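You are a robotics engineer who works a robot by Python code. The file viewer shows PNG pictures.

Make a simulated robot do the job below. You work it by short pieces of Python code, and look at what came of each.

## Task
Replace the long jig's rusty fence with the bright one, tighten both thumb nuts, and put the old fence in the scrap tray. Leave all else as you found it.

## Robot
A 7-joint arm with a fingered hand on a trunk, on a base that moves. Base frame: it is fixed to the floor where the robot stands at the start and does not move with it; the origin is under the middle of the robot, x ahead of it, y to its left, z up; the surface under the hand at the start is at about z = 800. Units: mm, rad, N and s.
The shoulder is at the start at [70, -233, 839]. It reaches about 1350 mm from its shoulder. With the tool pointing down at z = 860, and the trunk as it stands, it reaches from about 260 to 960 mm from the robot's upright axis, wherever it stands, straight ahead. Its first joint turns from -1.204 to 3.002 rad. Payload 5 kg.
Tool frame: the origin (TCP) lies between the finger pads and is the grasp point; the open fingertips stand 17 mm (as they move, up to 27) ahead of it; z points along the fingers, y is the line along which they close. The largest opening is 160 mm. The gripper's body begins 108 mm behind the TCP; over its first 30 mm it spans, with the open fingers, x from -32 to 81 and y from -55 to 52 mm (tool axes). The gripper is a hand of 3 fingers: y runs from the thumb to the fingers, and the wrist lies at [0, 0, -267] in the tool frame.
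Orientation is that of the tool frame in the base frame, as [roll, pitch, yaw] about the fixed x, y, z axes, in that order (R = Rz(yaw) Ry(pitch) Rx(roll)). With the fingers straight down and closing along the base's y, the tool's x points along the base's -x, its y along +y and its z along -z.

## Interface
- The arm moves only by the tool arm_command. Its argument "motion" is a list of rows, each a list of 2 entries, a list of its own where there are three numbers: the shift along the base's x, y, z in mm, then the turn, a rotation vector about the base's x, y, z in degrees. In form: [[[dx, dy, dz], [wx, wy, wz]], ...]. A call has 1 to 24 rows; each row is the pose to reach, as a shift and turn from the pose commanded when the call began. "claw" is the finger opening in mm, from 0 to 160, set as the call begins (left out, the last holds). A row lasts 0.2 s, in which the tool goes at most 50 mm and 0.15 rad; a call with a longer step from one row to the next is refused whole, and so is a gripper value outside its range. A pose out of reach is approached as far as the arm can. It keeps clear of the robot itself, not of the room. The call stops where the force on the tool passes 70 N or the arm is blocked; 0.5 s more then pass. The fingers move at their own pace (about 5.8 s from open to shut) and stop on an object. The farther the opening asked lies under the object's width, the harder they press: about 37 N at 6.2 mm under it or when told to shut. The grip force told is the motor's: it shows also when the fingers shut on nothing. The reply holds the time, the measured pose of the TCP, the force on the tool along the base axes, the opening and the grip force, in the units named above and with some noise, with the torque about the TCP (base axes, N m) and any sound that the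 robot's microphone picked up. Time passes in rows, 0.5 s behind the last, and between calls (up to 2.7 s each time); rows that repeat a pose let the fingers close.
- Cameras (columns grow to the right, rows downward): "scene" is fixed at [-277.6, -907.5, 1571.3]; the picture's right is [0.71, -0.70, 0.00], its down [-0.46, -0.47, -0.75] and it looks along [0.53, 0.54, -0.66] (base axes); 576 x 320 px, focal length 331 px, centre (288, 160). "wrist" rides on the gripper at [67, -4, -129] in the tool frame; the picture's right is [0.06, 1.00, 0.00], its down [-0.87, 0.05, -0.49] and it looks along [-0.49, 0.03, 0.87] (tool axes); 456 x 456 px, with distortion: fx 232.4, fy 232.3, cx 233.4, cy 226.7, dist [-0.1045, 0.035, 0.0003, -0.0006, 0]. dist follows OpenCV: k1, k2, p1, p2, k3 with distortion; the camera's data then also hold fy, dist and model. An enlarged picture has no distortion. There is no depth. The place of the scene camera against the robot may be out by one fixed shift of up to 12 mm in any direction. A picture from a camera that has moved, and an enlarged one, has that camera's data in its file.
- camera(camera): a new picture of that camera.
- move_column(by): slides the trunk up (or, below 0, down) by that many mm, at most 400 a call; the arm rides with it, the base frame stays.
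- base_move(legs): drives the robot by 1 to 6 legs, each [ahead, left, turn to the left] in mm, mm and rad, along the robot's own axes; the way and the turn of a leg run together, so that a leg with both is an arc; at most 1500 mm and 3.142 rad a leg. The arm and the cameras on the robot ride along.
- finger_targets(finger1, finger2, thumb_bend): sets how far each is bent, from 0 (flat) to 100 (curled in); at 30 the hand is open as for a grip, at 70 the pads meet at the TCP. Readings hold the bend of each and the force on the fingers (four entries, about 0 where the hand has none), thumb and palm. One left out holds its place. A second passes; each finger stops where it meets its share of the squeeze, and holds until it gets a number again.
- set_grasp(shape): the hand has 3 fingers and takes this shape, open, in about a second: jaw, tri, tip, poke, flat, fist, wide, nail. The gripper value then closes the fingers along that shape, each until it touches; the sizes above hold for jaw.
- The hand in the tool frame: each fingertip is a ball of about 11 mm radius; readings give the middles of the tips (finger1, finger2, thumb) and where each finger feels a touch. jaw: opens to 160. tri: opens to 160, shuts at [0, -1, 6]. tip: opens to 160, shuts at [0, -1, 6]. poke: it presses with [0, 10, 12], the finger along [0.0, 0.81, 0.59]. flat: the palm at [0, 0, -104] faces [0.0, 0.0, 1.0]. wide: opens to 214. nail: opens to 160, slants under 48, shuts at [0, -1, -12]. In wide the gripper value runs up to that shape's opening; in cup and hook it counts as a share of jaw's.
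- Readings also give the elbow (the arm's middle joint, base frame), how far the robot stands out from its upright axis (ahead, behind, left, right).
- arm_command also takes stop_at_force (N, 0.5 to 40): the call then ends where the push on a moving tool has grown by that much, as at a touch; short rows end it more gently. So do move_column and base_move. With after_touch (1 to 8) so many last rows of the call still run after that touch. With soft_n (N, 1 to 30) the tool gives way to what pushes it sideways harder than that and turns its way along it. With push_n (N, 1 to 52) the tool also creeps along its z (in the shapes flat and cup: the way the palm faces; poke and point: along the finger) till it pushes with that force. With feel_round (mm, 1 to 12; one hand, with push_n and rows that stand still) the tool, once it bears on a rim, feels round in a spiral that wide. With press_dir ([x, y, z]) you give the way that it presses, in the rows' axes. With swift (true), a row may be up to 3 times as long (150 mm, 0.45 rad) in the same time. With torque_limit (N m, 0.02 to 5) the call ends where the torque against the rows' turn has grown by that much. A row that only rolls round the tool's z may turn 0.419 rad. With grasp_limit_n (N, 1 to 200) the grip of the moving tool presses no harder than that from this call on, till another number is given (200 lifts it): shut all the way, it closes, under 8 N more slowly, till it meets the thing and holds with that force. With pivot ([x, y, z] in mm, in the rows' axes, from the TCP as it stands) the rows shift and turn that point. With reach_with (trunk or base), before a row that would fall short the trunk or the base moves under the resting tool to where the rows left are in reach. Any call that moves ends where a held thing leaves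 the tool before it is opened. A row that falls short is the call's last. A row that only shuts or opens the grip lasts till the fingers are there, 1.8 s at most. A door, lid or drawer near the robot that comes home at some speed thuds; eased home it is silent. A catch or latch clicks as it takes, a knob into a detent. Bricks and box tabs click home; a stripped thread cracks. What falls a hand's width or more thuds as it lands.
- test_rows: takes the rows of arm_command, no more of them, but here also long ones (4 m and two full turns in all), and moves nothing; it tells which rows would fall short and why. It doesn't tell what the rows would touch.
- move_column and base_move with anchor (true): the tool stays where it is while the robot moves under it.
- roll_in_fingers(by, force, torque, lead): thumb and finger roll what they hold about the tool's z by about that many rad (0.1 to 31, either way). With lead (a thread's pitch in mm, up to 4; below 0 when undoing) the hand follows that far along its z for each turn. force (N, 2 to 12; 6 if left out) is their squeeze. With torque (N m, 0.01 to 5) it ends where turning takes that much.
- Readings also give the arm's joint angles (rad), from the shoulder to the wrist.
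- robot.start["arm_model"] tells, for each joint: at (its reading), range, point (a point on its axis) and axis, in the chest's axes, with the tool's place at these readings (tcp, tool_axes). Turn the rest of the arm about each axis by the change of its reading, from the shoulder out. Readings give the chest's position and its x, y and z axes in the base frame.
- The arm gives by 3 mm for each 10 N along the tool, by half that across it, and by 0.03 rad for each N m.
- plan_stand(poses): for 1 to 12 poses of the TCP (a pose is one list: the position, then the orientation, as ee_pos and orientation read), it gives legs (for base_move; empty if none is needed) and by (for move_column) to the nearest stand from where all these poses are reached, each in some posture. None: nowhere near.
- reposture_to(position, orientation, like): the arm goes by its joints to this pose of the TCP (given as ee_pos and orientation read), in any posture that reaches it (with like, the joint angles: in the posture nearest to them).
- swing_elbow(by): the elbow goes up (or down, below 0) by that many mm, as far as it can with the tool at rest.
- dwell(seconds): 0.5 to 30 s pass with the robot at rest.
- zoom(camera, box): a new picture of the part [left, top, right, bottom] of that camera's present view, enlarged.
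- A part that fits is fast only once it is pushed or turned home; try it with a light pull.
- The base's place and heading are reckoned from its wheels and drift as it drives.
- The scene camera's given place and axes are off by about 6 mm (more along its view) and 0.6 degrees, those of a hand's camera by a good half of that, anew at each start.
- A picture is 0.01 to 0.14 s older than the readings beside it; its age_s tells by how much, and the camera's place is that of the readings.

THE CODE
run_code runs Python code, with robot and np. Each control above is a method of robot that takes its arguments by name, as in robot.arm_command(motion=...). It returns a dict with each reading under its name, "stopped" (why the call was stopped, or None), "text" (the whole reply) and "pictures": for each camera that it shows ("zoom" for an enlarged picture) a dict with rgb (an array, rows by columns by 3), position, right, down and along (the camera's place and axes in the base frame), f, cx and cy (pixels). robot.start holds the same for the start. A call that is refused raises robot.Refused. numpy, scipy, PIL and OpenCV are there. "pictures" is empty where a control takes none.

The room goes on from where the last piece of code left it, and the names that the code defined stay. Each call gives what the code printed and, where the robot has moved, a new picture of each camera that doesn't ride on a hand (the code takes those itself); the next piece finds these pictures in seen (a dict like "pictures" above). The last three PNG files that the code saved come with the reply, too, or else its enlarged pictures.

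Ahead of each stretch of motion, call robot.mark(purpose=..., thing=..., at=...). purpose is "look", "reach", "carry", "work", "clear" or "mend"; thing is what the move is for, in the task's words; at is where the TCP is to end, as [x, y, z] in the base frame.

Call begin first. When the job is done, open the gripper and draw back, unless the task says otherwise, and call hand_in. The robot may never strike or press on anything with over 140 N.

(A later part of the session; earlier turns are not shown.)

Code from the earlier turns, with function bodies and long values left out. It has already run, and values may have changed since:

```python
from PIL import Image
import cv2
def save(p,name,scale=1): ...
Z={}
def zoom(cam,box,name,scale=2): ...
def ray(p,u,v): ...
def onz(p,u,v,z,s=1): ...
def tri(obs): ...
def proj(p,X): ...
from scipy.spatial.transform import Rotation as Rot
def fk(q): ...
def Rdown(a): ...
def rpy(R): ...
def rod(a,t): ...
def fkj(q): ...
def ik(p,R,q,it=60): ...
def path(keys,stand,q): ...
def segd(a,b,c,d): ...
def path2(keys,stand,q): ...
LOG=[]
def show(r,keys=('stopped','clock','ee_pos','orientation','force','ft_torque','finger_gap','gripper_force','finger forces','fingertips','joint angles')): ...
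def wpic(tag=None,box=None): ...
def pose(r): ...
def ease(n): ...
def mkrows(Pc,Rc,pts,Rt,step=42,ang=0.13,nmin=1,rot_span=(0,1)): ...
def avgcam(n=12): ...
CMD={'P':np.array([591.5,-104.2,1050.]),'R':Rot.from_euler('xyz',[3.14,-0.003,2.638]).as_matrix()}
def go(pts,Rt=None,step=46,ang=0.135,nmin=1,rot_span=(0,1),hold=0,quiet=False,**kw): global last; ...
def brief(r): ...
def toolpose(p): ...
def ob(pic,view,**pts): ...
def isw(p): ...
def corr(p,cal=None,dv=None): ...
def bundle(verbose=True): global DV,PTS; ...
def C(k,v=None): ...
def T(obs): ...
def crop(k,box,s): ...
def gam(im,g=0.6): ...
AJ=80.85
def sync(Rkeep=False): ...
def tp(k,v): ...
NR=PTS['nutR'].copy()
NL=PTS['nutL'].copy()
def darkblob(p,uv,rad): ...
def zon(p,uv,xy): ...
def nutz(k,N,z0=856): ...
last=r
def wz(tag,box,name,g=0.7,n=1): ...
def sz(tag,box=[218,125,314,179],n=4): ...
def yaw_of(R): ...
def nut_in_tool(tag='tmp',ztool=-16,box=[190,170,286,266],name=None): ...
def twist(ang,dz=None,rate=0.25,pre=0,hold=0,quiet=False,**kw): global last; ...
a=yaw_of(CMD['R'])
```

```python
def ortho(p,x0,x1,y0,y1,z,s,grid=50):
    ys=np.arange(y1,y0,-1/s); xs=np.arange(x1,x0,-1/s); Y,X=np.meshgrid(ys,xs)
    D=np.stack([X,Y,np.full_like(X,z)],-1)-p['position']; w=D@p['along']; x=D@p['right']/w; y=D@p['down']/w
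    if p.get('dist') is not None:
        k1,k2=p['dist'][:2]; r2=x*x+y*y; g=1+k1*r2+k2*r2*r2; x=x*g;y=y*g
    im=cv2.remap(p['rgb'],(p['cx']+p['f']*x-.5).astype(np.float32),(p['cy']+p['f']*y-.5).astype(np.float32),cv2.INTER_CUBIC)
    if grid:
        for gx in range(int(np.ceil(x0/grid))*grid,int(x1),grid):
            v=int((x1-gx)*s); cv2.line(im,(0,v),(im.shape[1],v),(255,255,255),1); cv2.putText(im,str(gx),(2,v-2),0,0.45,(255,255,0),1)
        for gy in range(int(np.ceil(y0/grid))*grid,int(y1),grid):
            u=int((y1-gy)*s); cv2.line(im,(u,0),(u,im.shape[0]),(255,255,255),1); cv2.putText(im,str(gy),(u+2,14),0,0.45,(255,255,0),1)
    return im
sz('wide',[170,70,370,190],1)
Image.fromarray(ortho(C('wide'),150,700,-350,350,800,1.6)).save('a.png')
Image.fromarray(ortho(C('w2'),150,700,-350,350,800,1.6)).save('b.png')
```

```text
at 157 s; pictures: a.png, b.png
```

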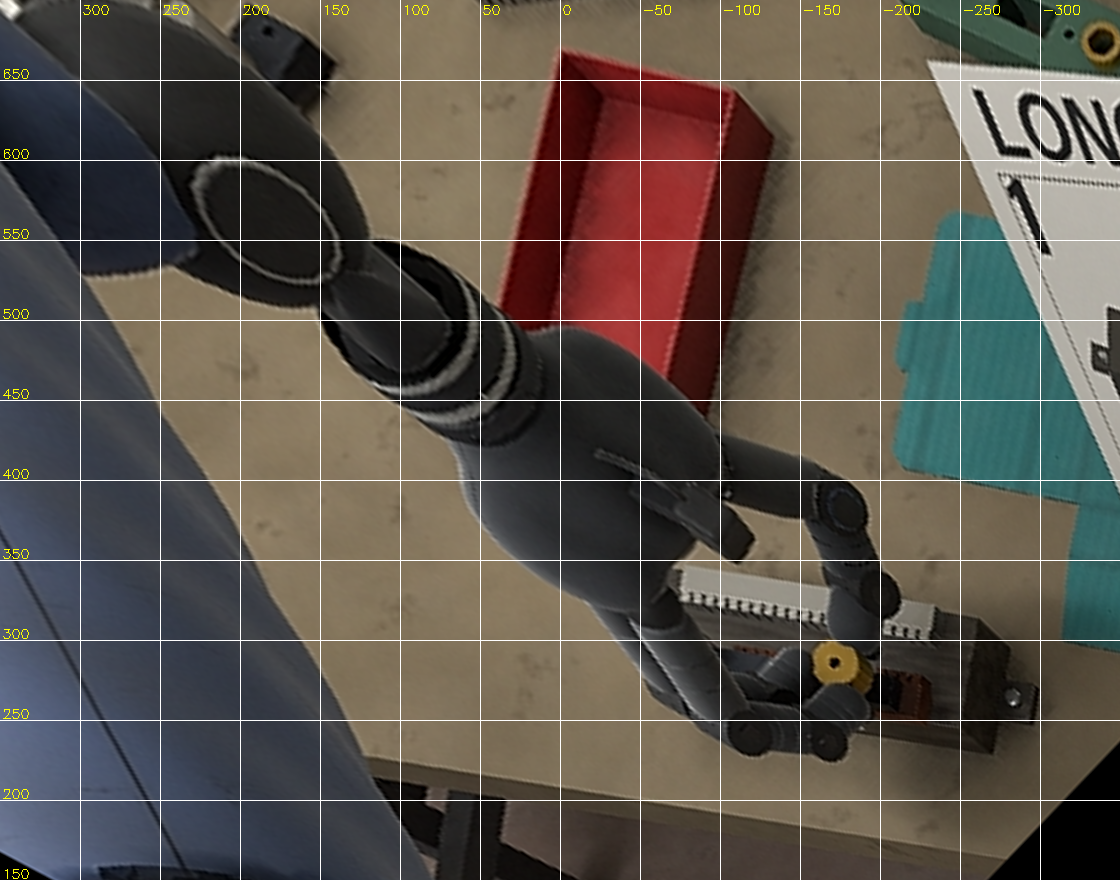

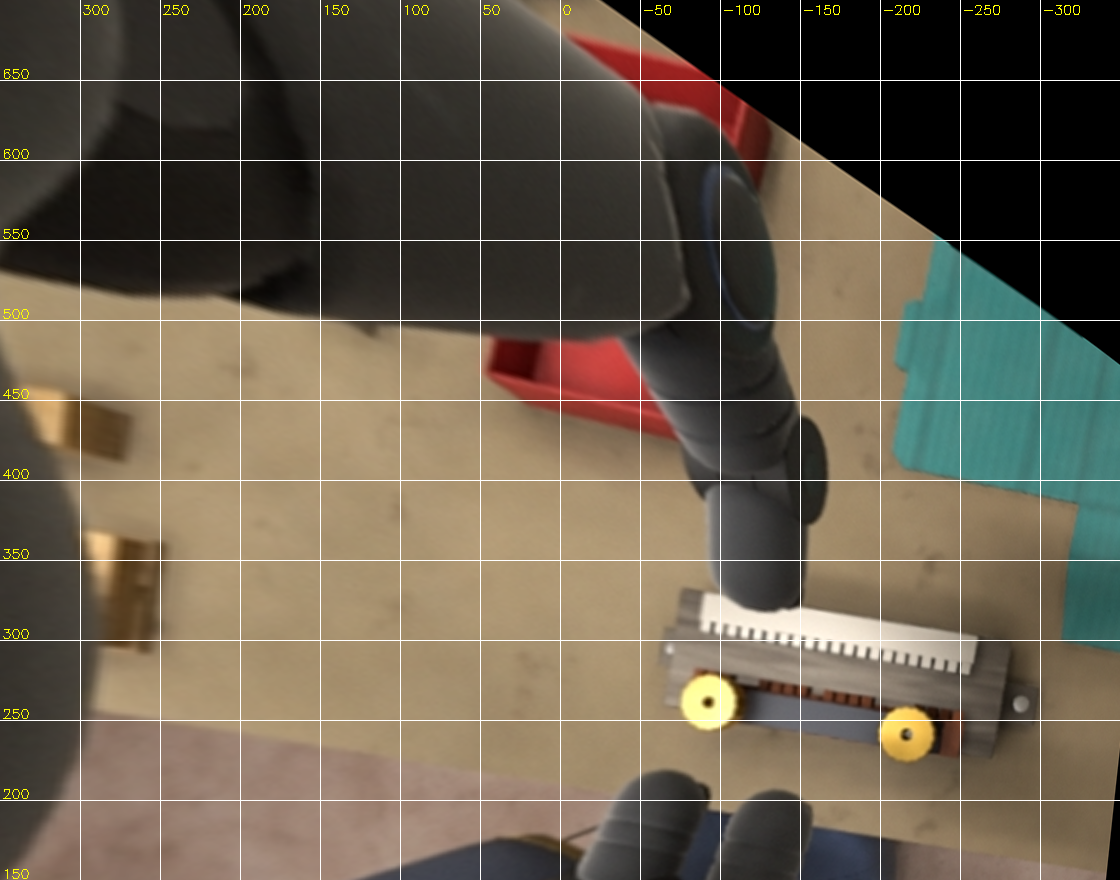

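```python
sync(); P=CMD['P'].copy()
robot.mark(purpose='carry',thing='right thumb nut',at=[348,-35,801])
r=go([[P[0],P[1],893],[348,-35,893],[348,-35,812]],Rdown(AJ),step=36,rot_span=(0.12,0.8),claw=0,grasp_limit_n=12)
print(nut_in_tool(ztool=-14.8,name='a.png'),toolpose(Z['tmp'])[0])
save(sz('s10',[205,115,301,169]),'b.png',2)
save(wpic('w7'),'c.png',2)
```

```text
clock: 159.6; ee_pos: [350.6, -33.2, 813.3]; orientation: [-3.141, -0.002, -1.73]; force: [-0.1, 0.4, -0.9]; ft_torque: [0.01, 0.0, 0.02]; finger_gap: 12.3; gripper_force: 12.4; bend: [72.0, 73.0, 56.0]; finger forces: [11.6, 5.7, 0.1, 0.0, 12.1, 0.0]; fingertips: [[14.9, 17.3, -11.0], [-14.9, 13.3, -10.9], [-0.1, -22.4, -12.8]]; touch: [[10.5, 10.7, -11.7], [-8.5, 7.9, -12.6], [0.9, -13.2, -13.1]]; joint angles: [2.536, 0.403, -1.927, 2.168, -1.094, 0.749, -0.129]; joints allow a turn about the tool's z of: [3.142, -2.967]
[  2.33   0.92 -14.8 ] [349.33 -33.44 812.12]
at 160 s; pictures: scene, a.png, b.png, c.png
```

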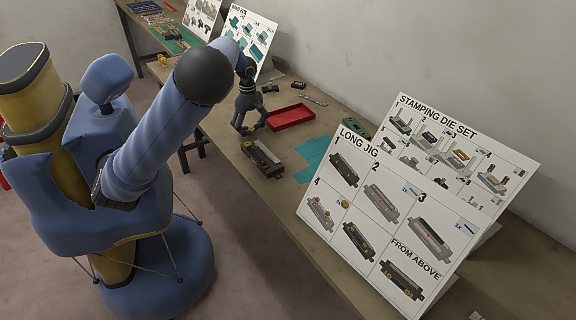

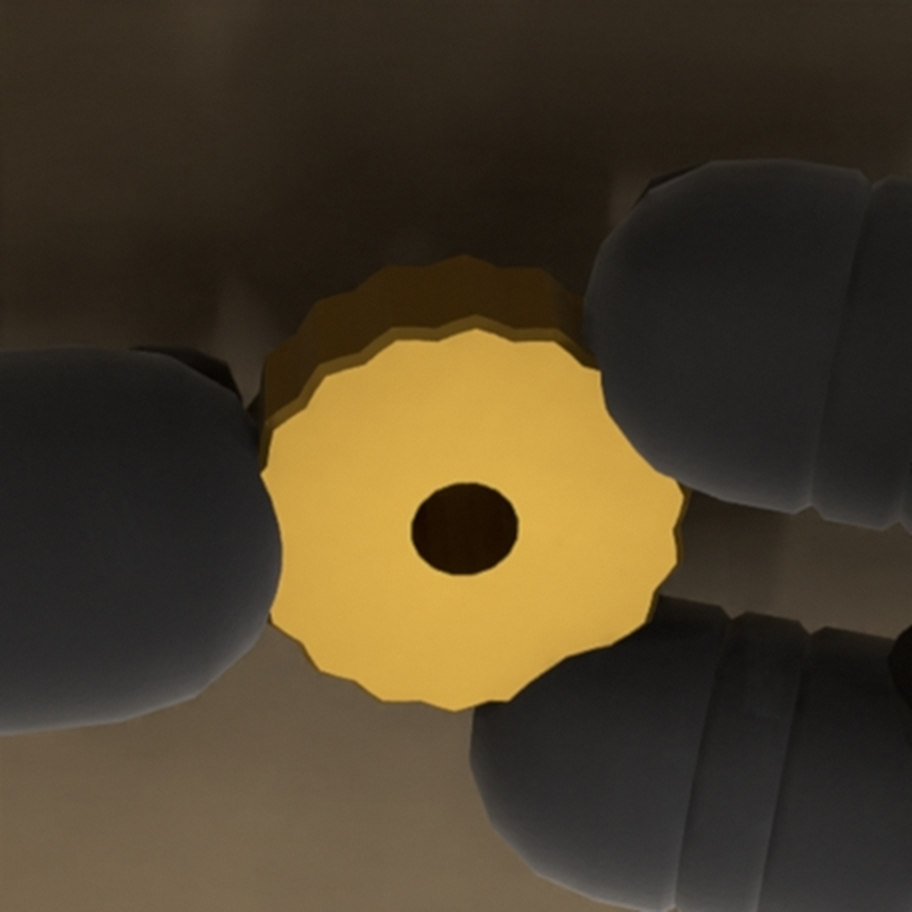

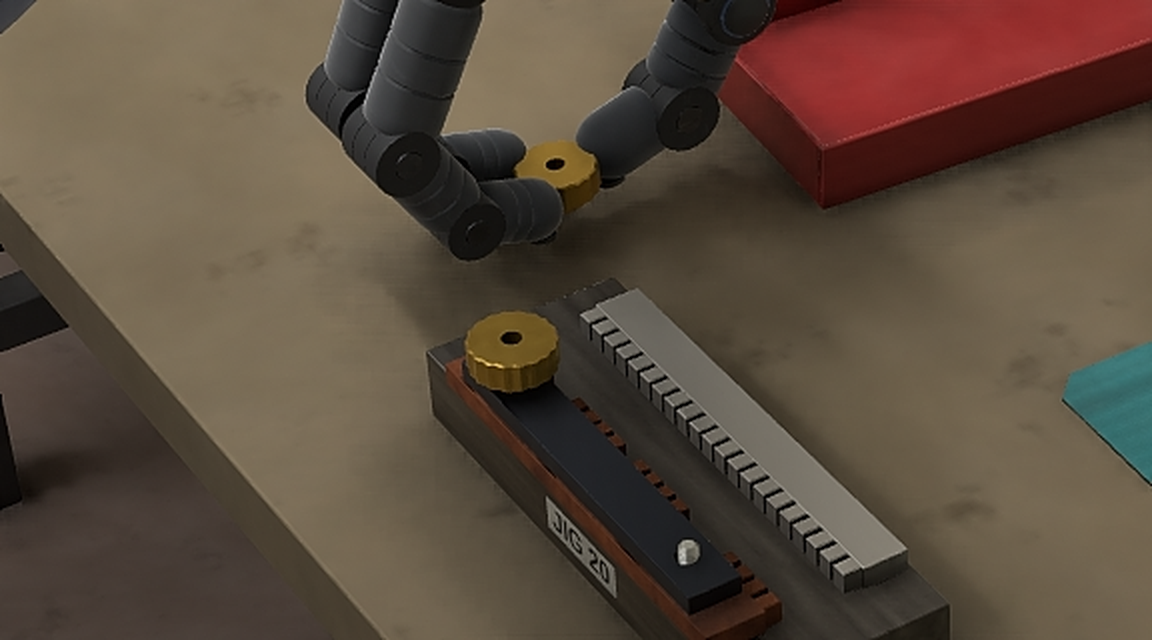

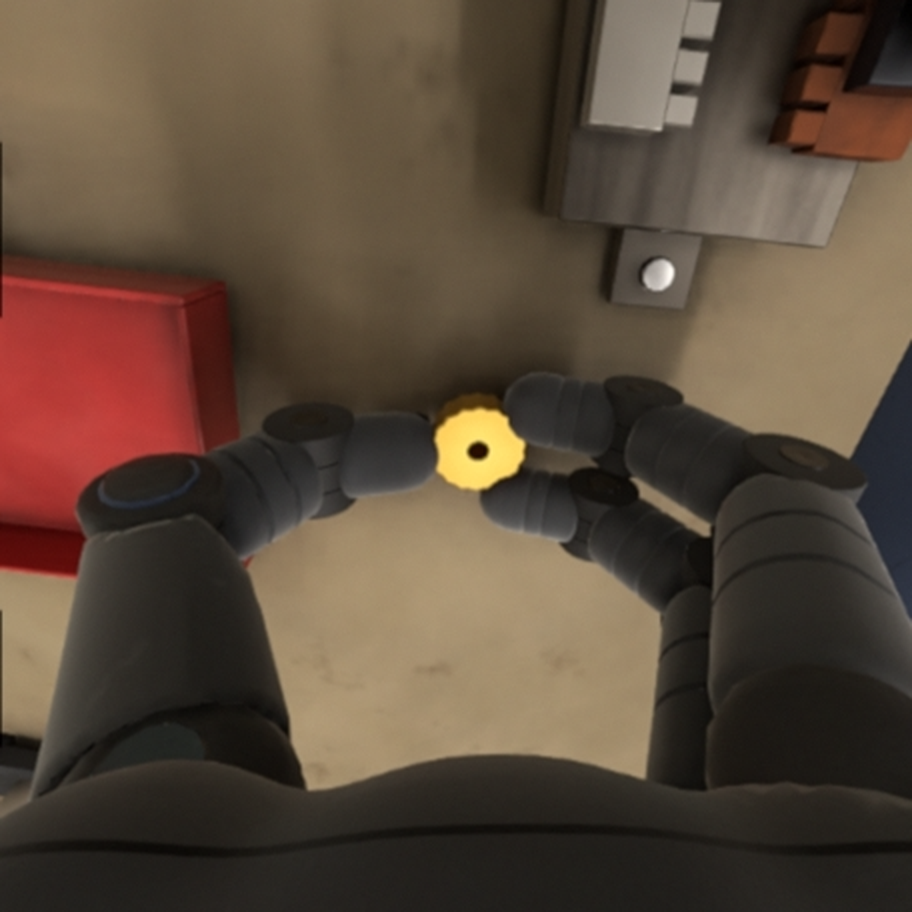

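```python
sync()
r=go(CMD['P']+[0,0,-15],Rdown(AJ),step=2.0,stop_at_force=2.5)
print(nut_in_tool(ztool=-14.8,name='a.png'),toolpose(Z['tmp'])[0])
save(sz('s11',[205,115,301,169]),'b.png',2)
gam(crop('s11',(314,246,394,326),10),0.7).save('c.png')
```

```text
clock: 162.1; ee_pos: [349.1, -35.1, 799.3]; orientation: [-3.141, 0.0, -1.73]; force: [-0.3, -0.6, -0.5]; ft_torque: [0.02, 0.04, -0.01]; finger_gap: 12.4; gripper_force: 12.3; bend: [72.0, 73.0, 56.0]; finger forces: [12.3, 5.6, 0.1, 0.0, 12.8, 0.1]; fingertips: [[14.9, 17.3, -11.0], [-14.9, 13.3, -10.9], [-0.1, -22.4, -12.8]]; touch: [[10.0, 11.6, -12.3], [-9.1, 8.1, -12.5], [1.0, -13.7, -13.1]]; joint angles: [2.517, 0.407, -1.929, 2.182, -1.089, 0.723, -0.119]; joints allow a turn about the tool's z of: [3.142, -2.967]; stopped in row 10: the force on the tool changed by as much as was asked; the commanded pose now lies on the row's line, as far along as the tool got
[  2.14   0.74 -14.8 ] [349.42 -35.47 799.27]
at 162 s; pictures: scene, a.png, b.png, c.png
```

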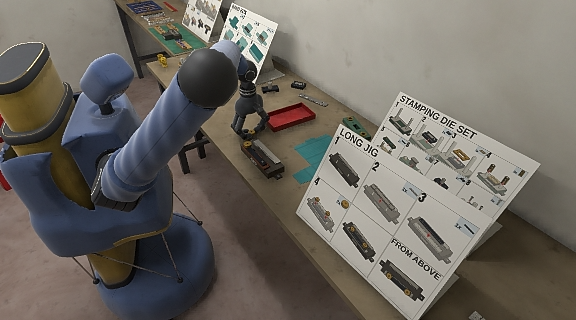

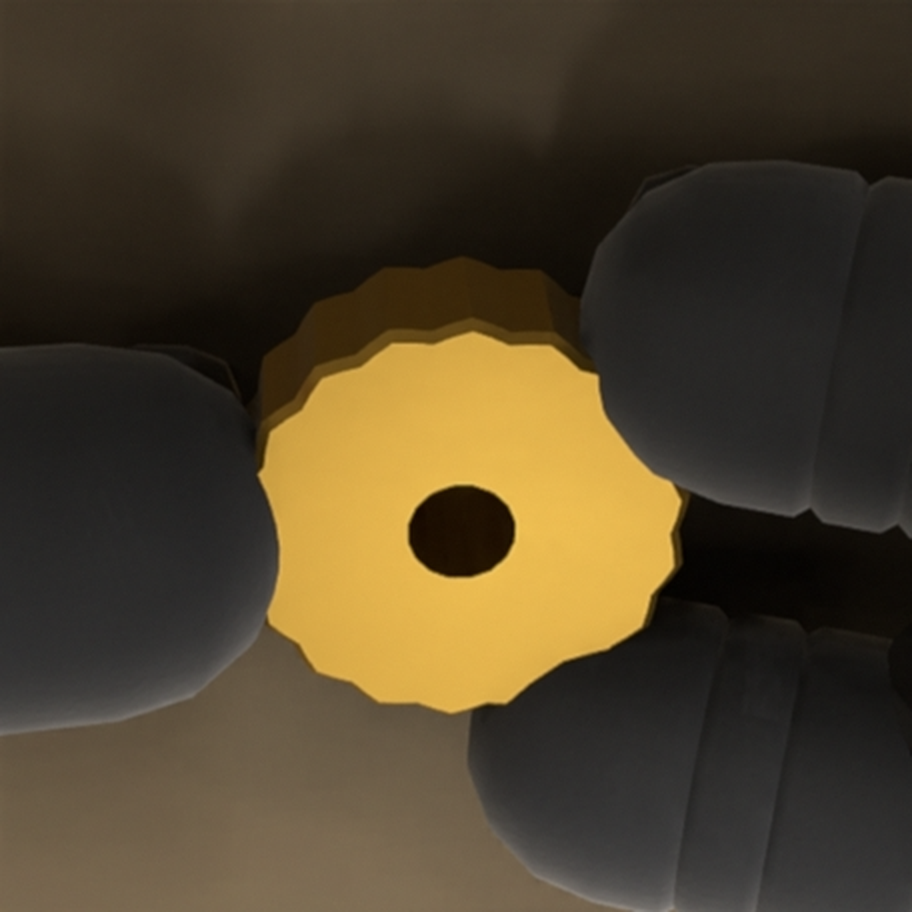

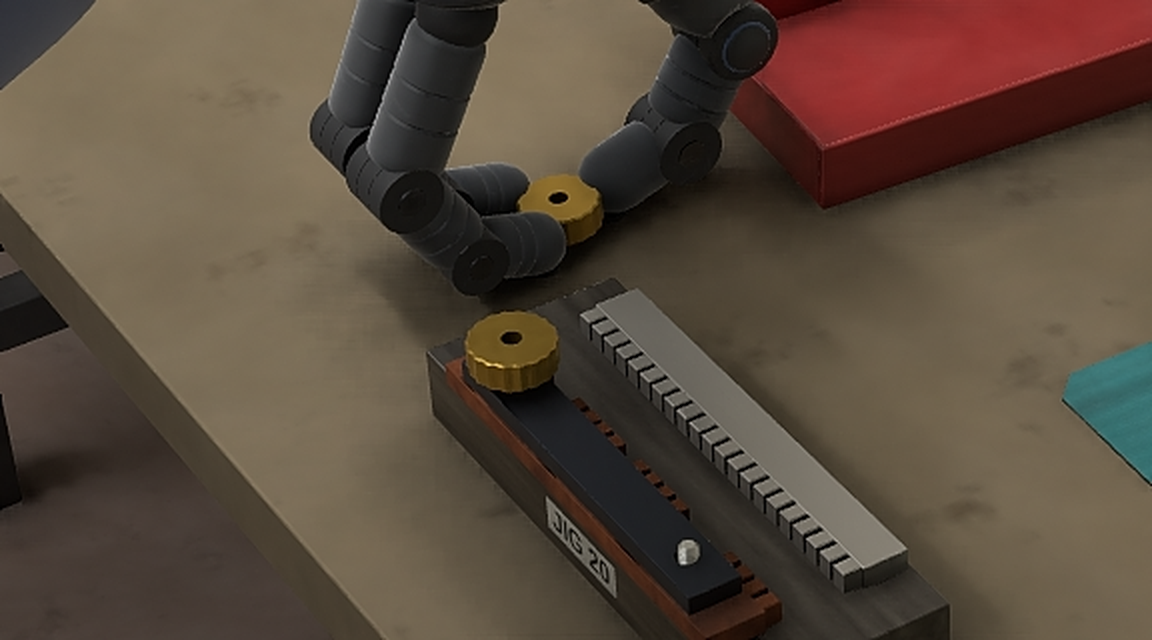

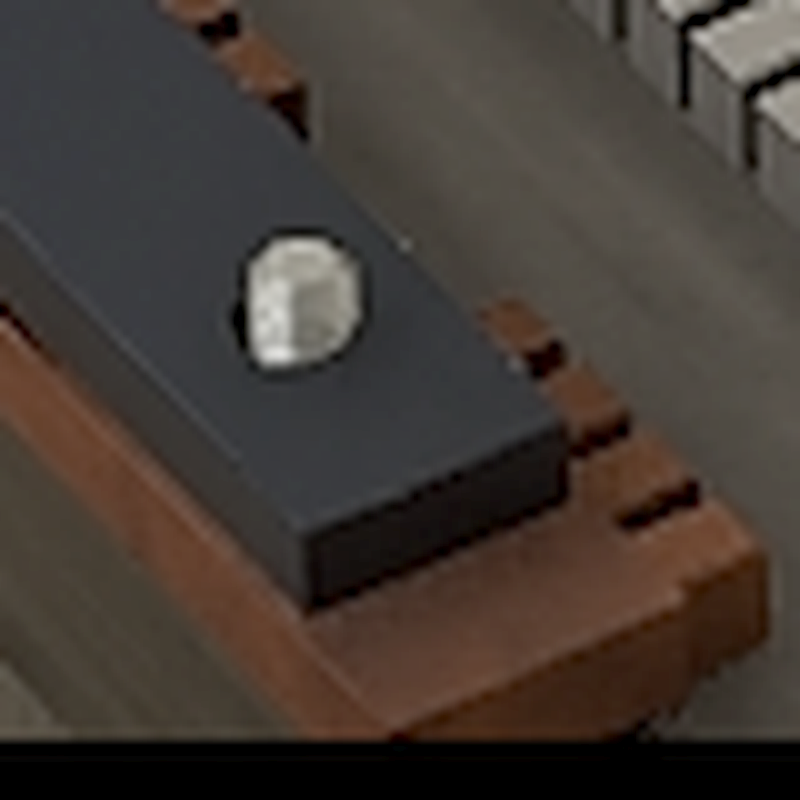

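```python
def go(pts,Rt=None,step=46,ang=0.135,nmin=1,rot_span=(0,1),hold=0,pre=0,quiet=False,**kw):
    global last
    if np.ndim(pts)==1: pts=[pts]
    Rt=CMD['R'] if Rt is None else Rt
    rows=[[[0,0,0],[0,0,0]]]*pre+mkrows(CMD['P'],CMD['R'],pts,Rt,step,ang,nmin,rot_span); rows+= [rows[-1]]*hold
    assert len(rows)<=24,len(rows)
    r=robot.arm_command(motion=rows,**kw); last=r; LOG.append(r['text'])
    CMD['R']=Rt
    if r['stopped'] or 'push_n' in kw or 'soft_n' in kw: sync(Rkeep='soft_n' not in kw)
    else: CMD['P']=np.array(pts[-1],float)
    if not quiet: brief(r)
    return r
def still(n=1,quiet=False,**kw):
    global last
    r=robot.arm_command(motion=[[[0,0,0],[0,0,0]]]*n,**kw); last=r; LOG.append(r['text'])
    if not quiet: brief(r)
    return r
Z['nut1_set']=Z['tmp']
robot.mark(purpose='clear',thing='right thumb nut',at=[349,-35,840])
P=CMD['P'].copy(); N1=P+CMD['R']@np.array([2.14,0.74,-14.8]); print(N1)
r=still(1,claw=36)
print(nut_in_tool(ztool=-14.8,name='a.png')); sz('s12',[205,115,301,169]); print(nutz('s11',N1,814),nutz('s12',N1,814))
save(Z['s12'],'b.png',2)
```

```text
[348.03 -37.1  814.1 ]
clock: 163.4; ee_pos: [349.1, -35.0, 799.3]; orientation: [-3.141, 0.0, -1.73]; force: [0.2, 0.7, 0.7]; mean force: [0.15, -0.13, 0.3]; ft_torque: [0.02, -0.01, -0.01]; finger_gap: 35.7; gripper_force: 0.0; bend: [65.0, 66.0, 51.0]; finger forces: [0.2, 0.0, 0.1, 0.0, 0.0, 0.0]; fingertips: [[14.9, 28.3, -11.4], [-14.9, 29.0, -10.9], [1.1, -29.9, -13.2]]; joint angles: [2.517, 0.407, -1.929, 2.182, -1.089, 0.723, -0.119]; joints allow a turn about the tool's z of: [3.142, -2.967]
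[  2.64   0.12 -14.8 ]
[814.03   0.33] [814.57  -0.74]
at 163 s; pictures: scene, a.png, b.png
```

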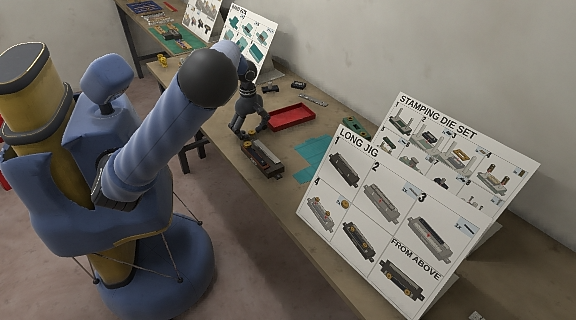

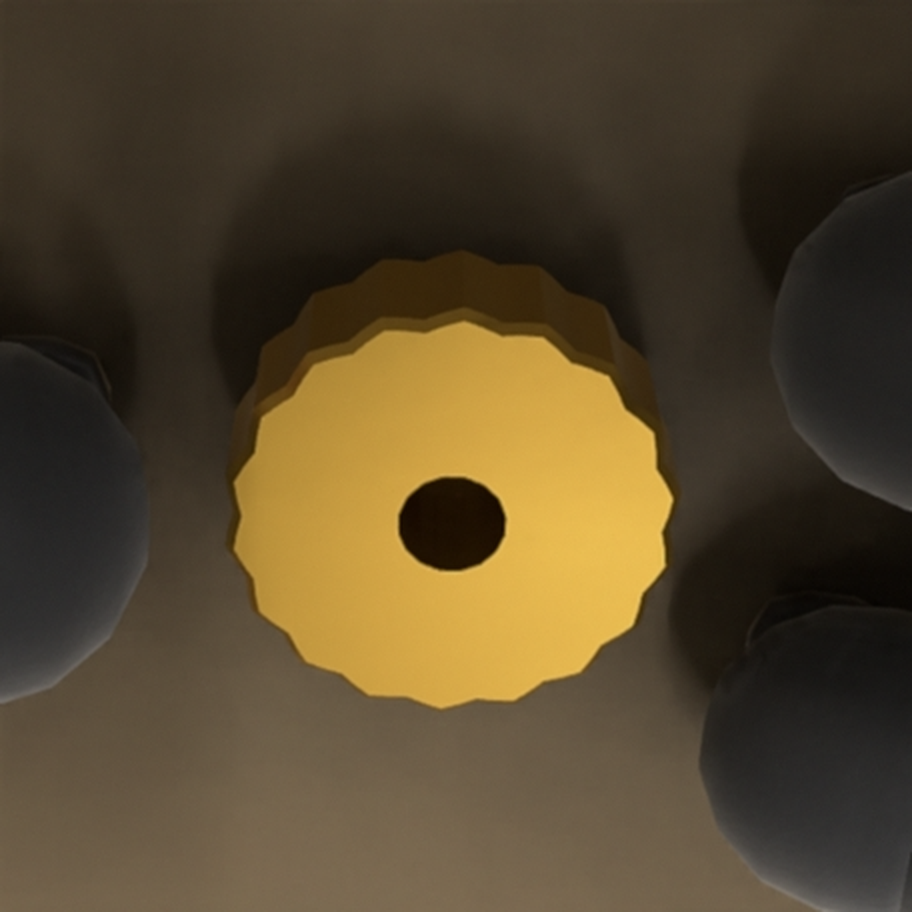

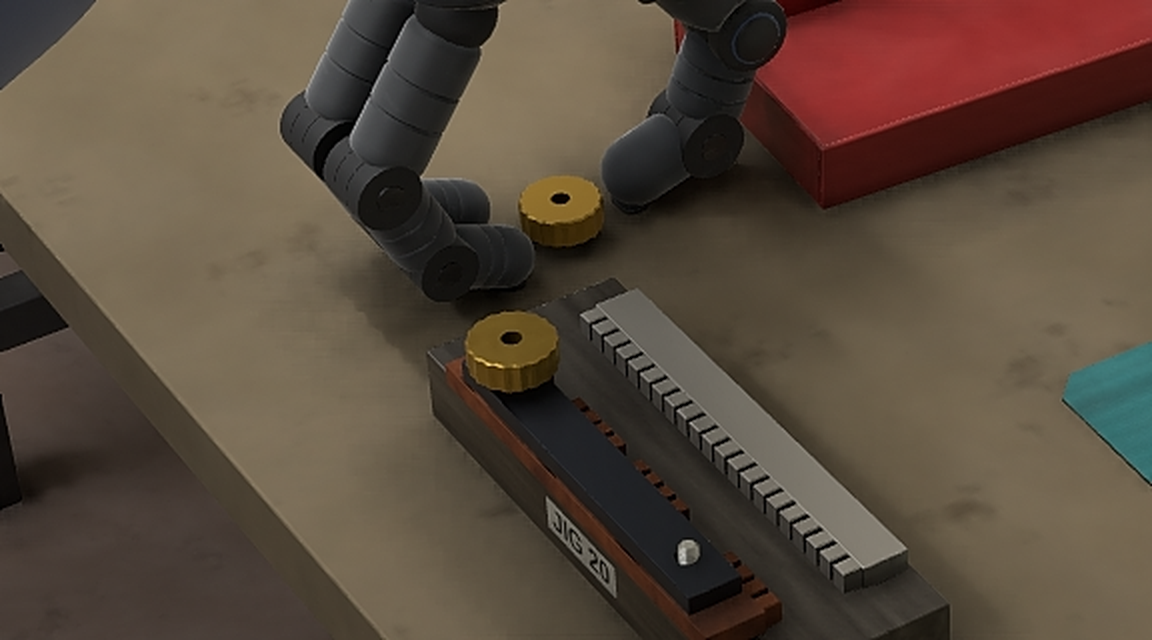

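```python
N1=tri([(C('tmp'),452,524,2),(C('s12'),560,198,2)]); print(N1); N1=N1[0]; Z['nut1_free']=Z['tmp']
robot.mark(purpose='reach',thing='left thumb nut',at=[259.4,-128.2,840])
P=CMD['P'].copy()
r=go([[P[0],P[1],888],[NL[0],NL[1],888],[NL[0],NL[1],846]],Rdown(-35),step=30,ang=0.148,rot_span=(0.14,0.92))
print(nut_in_tool(ztool=-9,name='a.png'),toolpose(Z['tmp'])[0])
save(sz('s13',[205,115,301,169]),'b.png',2)
```

```text
(array([348.47, -38.15, 815.02]), [np.float64(0.44532091257717665), np.float64(0.44532091257712386)])
clock: 168.4; ee_pos: [259.0, -127.5, 847.3]; orientation: [3.137, 0.0, 2.532]; force: [0.2, 0.3, -1.0]; ft_torque: [-0.04, -0.03, -0.02]; finger_gap: 36.5; gripper_force: 0.0; bend: [65.0, 66.0, 52.0]; finger forces: [0.1, 0.0, 0.1, 0.0, 0.0, 0.0]; fingertips: [[15.0, 29.5, -12.0], [-14.9, 29.0, -10.9], [1.1, -29.9, -13.2]]; joint angles: [2.611, 0.648, -1.913, 2.274, -1.272, 0.817, 1.71]; joints allow a turn about the tool's z of: [1.222, -4.712]
[-0.79 -1.47 -9.  ] [ 258.99 -126.01  845.7 ]
at 168 s; pictures: scene, a.png, b.png
```

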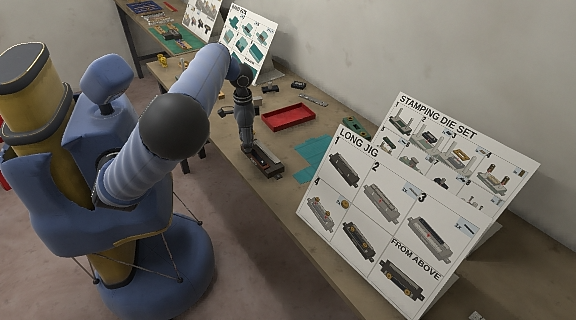

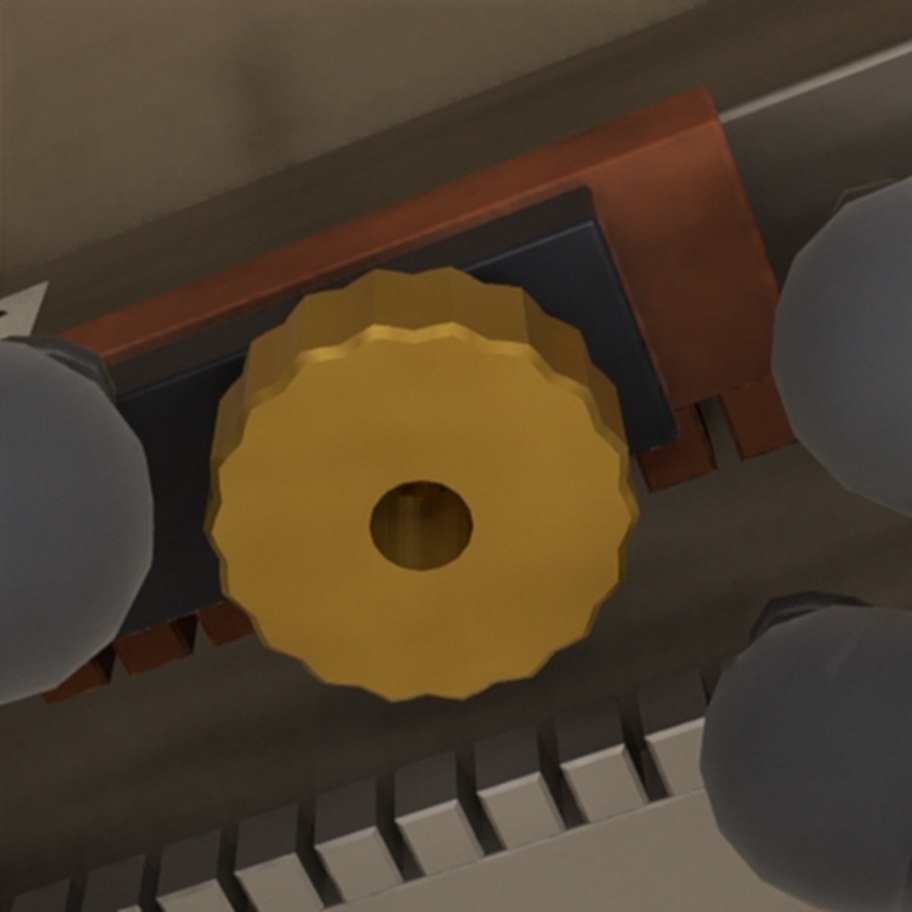

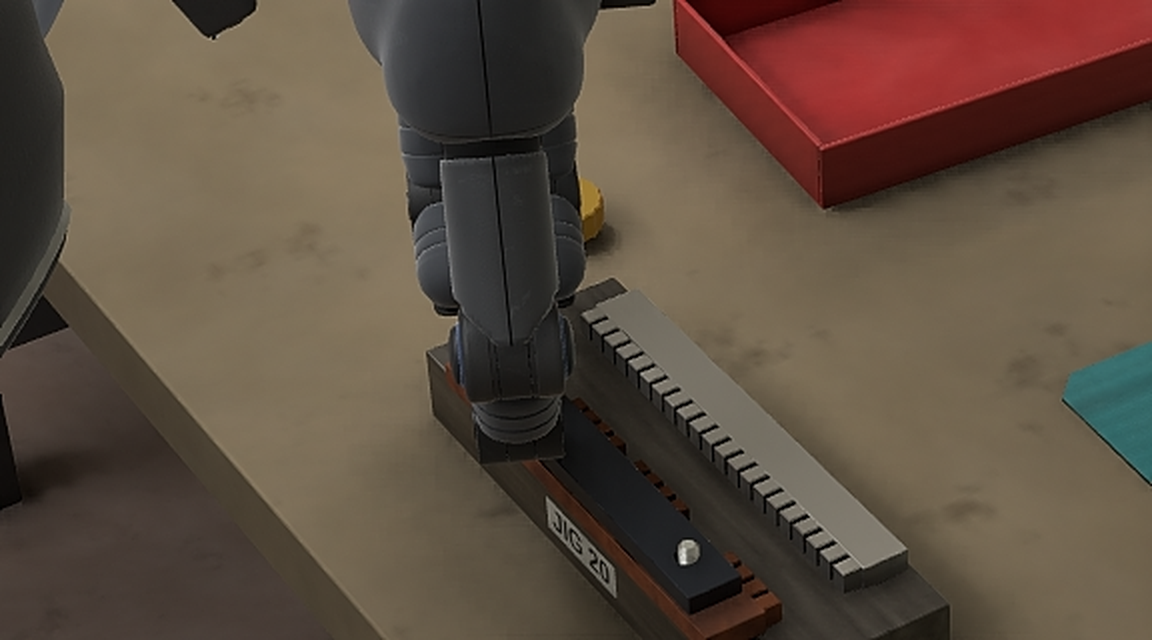

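```python
sync(); print(CMD['P']); d=CMD['R']@np.array([-0.6,-1.47,0]); NLc=CMD['P']+d; print(NLc)
r=go([NLc[0],NLc[1],840.3],Rdown(-35),step=4,claw=27)
print(nut_in_tool(ztool=-14.8),toolpose(Z['tmp'])[0])
robot.mark(purpose='work',thing='left thumb nut',at=[259.2,-128.2,844])
r=still(1,claw=0,grasp_limit_n=26)
print(nut_in_tool(ztool=-14.8,name='a.png'),toolpose(Z['tmp'])[0])
try: r=twist(4.2,rate=0.33,torque_limit=0.7)
except robot.Refused as e: print(e)
print(nut_in_tool(ztool=-14.8,name='c.png'),toolpose(Z['tmp'])[0])
save(sz('s14',[205,115,301,169]),'b.png',2); print(nutz('s12',NL,855),nutz('s14',NL,855.7))
```

```text
[ 258.99 -126.01  845.7 ]
[ 258.64 -127.56  845.69]
clock: 169.3; ee_pos: [260.8, -128.8, 841.2]; orientation: [3.137, 0.0, 2.532]; force: [0.4, 0.5, 0.2]; ft_torque: [-0.02, -0.03, 0.0]; finger_gap: 31.2; gripper_force: 2.0; bend: [68.0, 68.0, 53.0]; finger forces: [0.0, 0.0, 0.1, 0.0, 0.0, 0.0]; fingertips: [[15.0, 26.6, -11.8], [-14.9, 24.6, -12.0], [0.0, -26.9, -13.5]]; joint angles: [2.602, 0.651, -1.916, 2.279, -1.271, 0.806, 1.712]; joints allow a turn about the tool's z of: [1.222, -4.712]
[  0.77  -0.42 -14.8 ] [ 258.92 -128.86  841.2 ]
clock: 170.8; ee_pos: [260.8, -129.3, 840.7]; orientation: [3.138, -0.002, 2.535]; force: [0.4, -2.6, 0.1]; mean force: [-0.07, -0.4, 0.19]; ft_torque: [0.03, -0.02, 0.05]; finger_gap: 13.6; gripper_force: 25.6; bend: [73.0, 73.0, 55.0]; finger forces: [13.1, 11.0, 0.0, 0.0, 24.2, 0.1]; fingertips: [[14.8, 14.3, -11.9], [-14.5, 13.0, -13.2], [0.2, -22.5, -13.7]]; touch: [[9.6, 9.0, -12.3], [-9.1, 7.9, -13.1], [1.3, -13.6, -13.9]]; joint angles: [2.601, 0.651, -1.916, 2.279, -1.269, 0.805, 1.712]; joints allow a turn about the tool's z of: [1.222, -4.712]
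[  0.82  -0.02 -14.8 ] [ 261.02 -128.76  840.85]
clock: 174.6; ee_pos: [257.9, -127.9, 841.5]; orientation: [-3.137, -0.001, 0.447]; force: [-7.2, -0.7, 0.9]; ft_torque: [0.01, -0.09, -0.04]; finger_gap: 12.4; gripper_force: 25.6; bend: [73.0, 73.0, 55.0]; finger forces: [12.9, 14.4, 0.1, 0.0, 25.5, 0.0]; fingertips: [[14.8, 14.3, -11.9], [-14.9, 13.4, -11.8], [-0.3, -21.5, -13.7]]; touch: [[10.5, 8.9, -12.1], [-9.3, 9.4, -12.0], [0.5, -14.3, -13.5]]; joint angles: [2.683, 0.627, -2.023, 2.283, -1.175, 0.824, -2.477]; joints allow a turn about the tool's z of: [5.411, -0.524]
[  0.78   0.01 -14.8 ] [ 258.64 -128.81  842.1 ]
[855.08   0.2 ] [855.05   0.06]
at 175 s; pictures: scene, a.png, c.png, b.png
```

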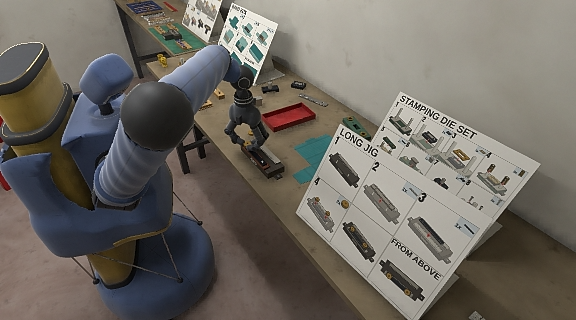

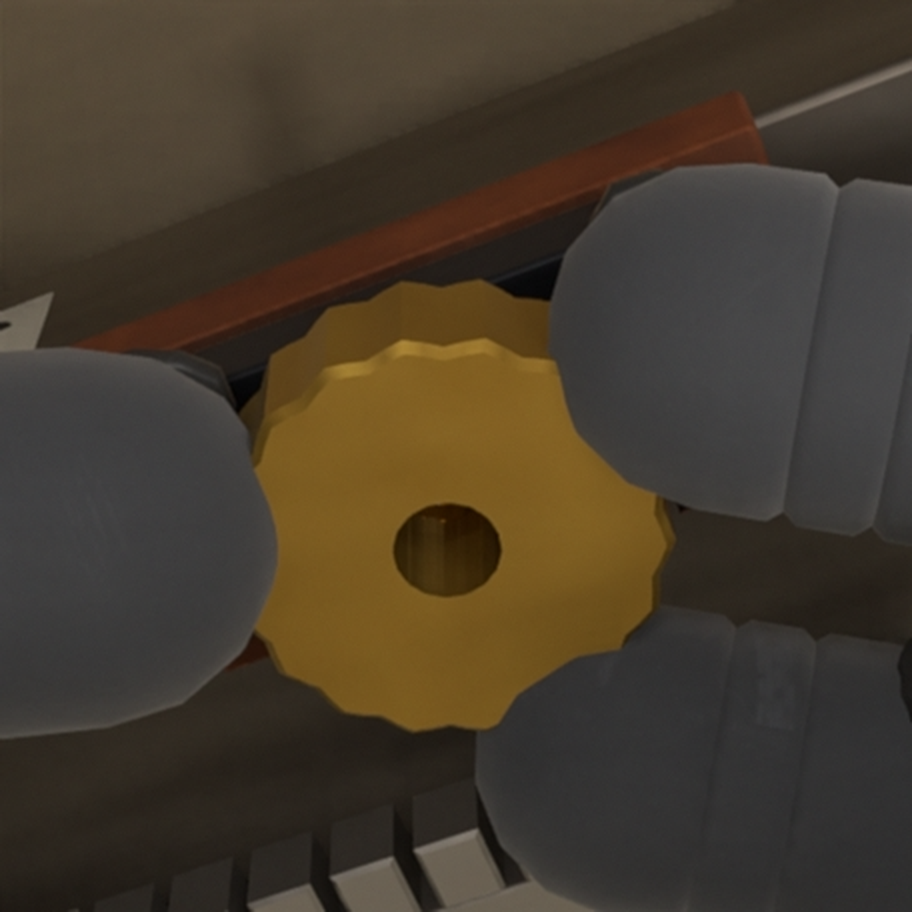

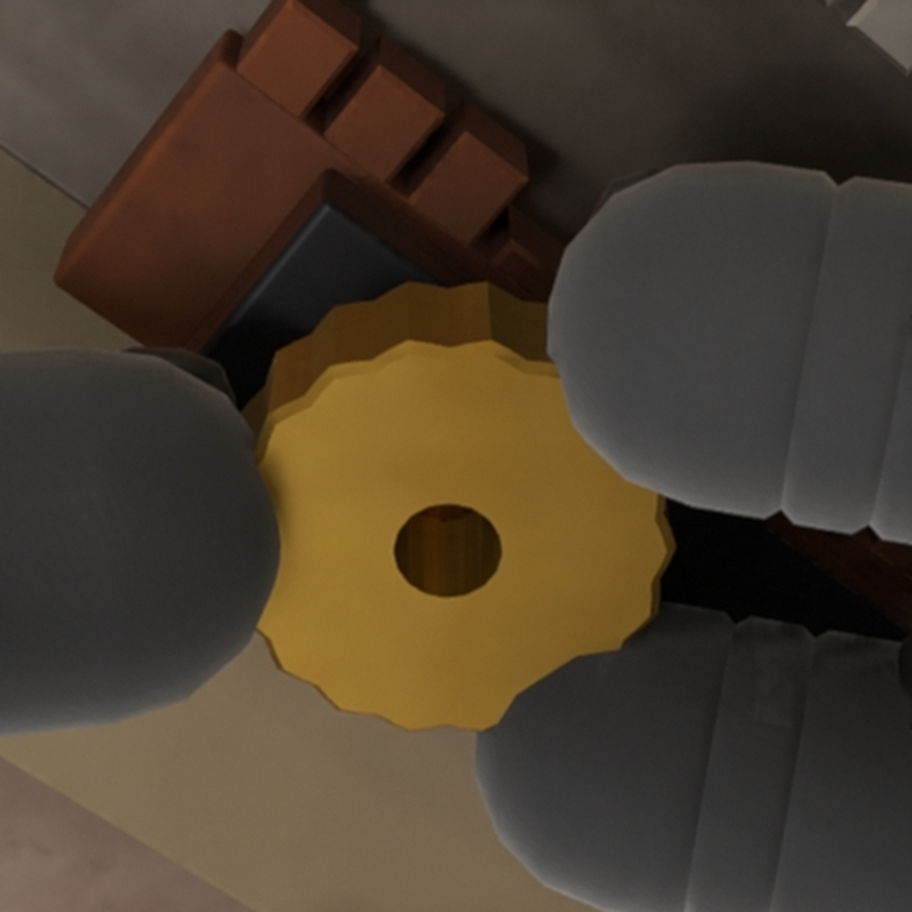

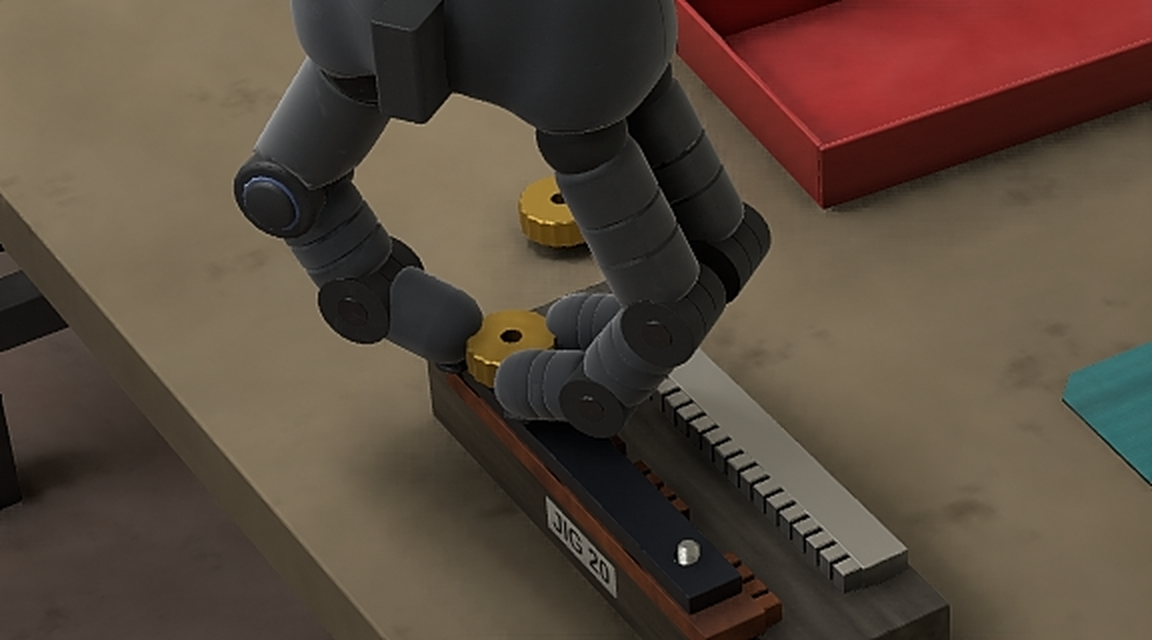

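```python
def twist(ang,dz=None,dxy=(0,0),rate=0.33,pre=0,hold=0,quiet=False,**kw):
    global last
    dz=ang/(2*np.pi) if dz is None else dz
    n=1
    while np.abs(np.diff(np.r_[0,ease(n)])*ang).max()>rate: n+=1
    rows=[[[0,0,0],[0,0,0]]]*pre+[[[float(dxy[0]*s),float(dxy[1]*s),float(dz*s)],[0,0,float(np.degrees(ang*s))]] for s in ease(n)]; rows+=[rows[-1]]*hold
    r=robot.arm_command(motion=rows,**kw); last=r; LOG.append(r['text'])
    if r['stopped']: sync()
    else: CMD['R']=Rot.from_rotvec([0,0,ang]).as_matrix()@CMD['R']; CMD['P']=CMD['P']+[dxy[0],dxy[1],dz]
    if not quiet: brief(r)
    return r
def mini(r,tag=''): print(tag,r['clock'],r['ee_pos'],r['orientation'],'F',r['force'],'T',r['ft_torque'],'gap',r['finger_gap'],'g',r['gripper_force'],'j',r['joint angles'][4],r['joint angles'][6],r['stopped'],[l for l in r['text'].split('\n') if 'sound' in l or 'heard' in l])
tot=4.2; dxy=(-1.0,0.2); dzb=-1.0
for i in range(5):
    r=twist(-4.2,dz=dzb,dxy=dxy,rate=0.41,pre=1,claw=28,quiet=True); mini(r,'back')
    n=nut_in_tool(ztool=-15.2); print(n)
    if np.abs(n[:2]).max()>3 or r['stopped']: break
    r=still(1,claw=0,grasp_limit_n=18,quiet=True); mini(r,'grip')
    j0=r['joint angles'][6]
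    r=twist(4.2,rate=0.33 if i<4 else 0.28,torque_limit=0.25,quiet=True); mini(r,'turn'); tot+=j0-r['joint angles'][6]
    print(tot,nut_in_tool(ztool=-15.2,name='a.png'))
    dxy=np.clip(np.array(r['force'][:2])*0.07,-0.6,0.6); dzb=0
    if r['stopped']: break
save(sz('s14',[205,115,301,169]),'b.png',2); print(nutz('s14',NL,859))
```

```text
back 180.2 [257.9, -127.7, 841.4] [-3.138, 0.004, 2.531] F [-0.2, -0.7, -0.7] T [0.02, 0.0, 0.02] gap 28.3 g 0.0 j -1.265 1.717 None []
[ -0.35   0.52 -15.2 ]
grip 181.7 [259.2, -129.5, 841.7] [-3.14, 0.002, 2.531] F [0.8, -1.2, 0.1] T [0.02, 0.01, 0.01] gap 14.0 g 17.8 j -1.265 1.717 None []
turn 185.7 [259.0, -129.0, 842.2] [-3.136, -0.003, 0.449] F [-1.7, 1.1, 1.4] T [-0.02, -0.04, -0.04] gap 13.6 g 18.2 j -1.166 -2.477 None []
8.394 [  0.04   0.33 -15.2 ]
back 190.0 [259.2, -129.0, 841.1] [-3.141, 0.001, 2.522] F [0.1, 0.6, 0.0] T [0.01, -0.02, -0.01] gap 28.5 g 0.0 j -1.262 1.726 None []
[ -0.69  -0.44 -15.2 ]
grip 191.5 [259.2, -129.3, 840.9] [-3.14, -0.002, 2.528] F [0.5, 0.0, 0.7] T [0.01, 0.01, 0.04] gap 14.6 g 12.6 j -1.262 1.721 None []
turn 195.2 [259.1, -129.5, 841.6] [-3.135, 0.006, 0.449] F [3.0, -0.5, 1.9] T [-0.06, -0.03, -0.02] gap 13.0 g 17.8 j -1.164 -2.478 None []
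12.593 [ -0.04   0.27 -15.2 ]
back 199.5 [259.1, -128.8, 843.1] [-3.14, 0.003, 2.523] F [1.4, 0.9, 0.1] T [0.01, -0.02, -0.03] gap 26.9 g 0.0 j -1.255 1.726 None []
[ -0.57   0.71 -15.2 ]
grip 200.9 [259.3, -128.8, 842.7] [-3.14, 0.0, 2.528] F [1.4, 0.3, -0.2] T [0.04, 0.0, 0.0] gap 15.1 g 12.9 j -1.255 1.721 None []
turn 204.8 [259.3, -128.3, 843.2] [-3.139, 0.003, 0.446] F [-1.1, 0.6, -2.1] T [-0.03, -0.02, -0.02] gap 13.3 g 12.4 j -1.157 -2.473 None []
16.787 [  0.01   0.39 -15.2 ]
back 209.1 [257.3, -129.3, 844.6] [-3.138, 0.002, 2.529] F [0.1, 0.0, -0.7] T [-0.01, -0.04, 0.01] gap 28.7 g 0.1 j -1.243 1.723 None []
[ -1.29   0.09 -15.2 ]
grip 210.5 [257.8, -129.1, 844.0] [-3.139, 0.003, 2.53] F [1.5, 0.5, -0.5] T [-0.01, 0.03, 0.01] gap 15.4 g 12.6 j -1.244 1.717 None []
turn 214.3 [258.5, -129.3, 843.9] [-3.134, 0.004, 0.448] F [2.4, -1.9, -0.1] T [-0.03, 0.03, -0.05] gap 13.1 g 17.8 j -1.169 -2.48 None []
20.983999999999998 [ -0.3    0.54 -15.2 ]
back 218.6 [259.5, -128.8, 845.6] [-3.14, 0.0, 2.525] F [-0.2, -0.1, -0.2] T [-0.02, 0.03, 0.0] gap 28.0 g 0.1 j -1.265 1.716 None []
[  0.44   0.4  -15.2 ]
grip 220.1 [257.8, -128.8, 843.1] [-3.14, 0.0, 2.53] F [0.2, -1.1, -0.8] T [-0.03, 0.01, 0.02] gap 15.1 g 17.9 j -1.264 1.714 None []
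turn 224.5 [258.7, -129.0, 843.9] [-3.133, 0.002, 0.448] F [-3.5, -0.5, 1.6] T [-0.04, -0.06, -0.06] gap 13.2 g 18.2 j -1.168 -2.48 None []
25.177999999999997 [  0.32   0.34 -15.2 ]
[858.98   0.11]
at 224 s; pictures: scene, a.png, b.png
```

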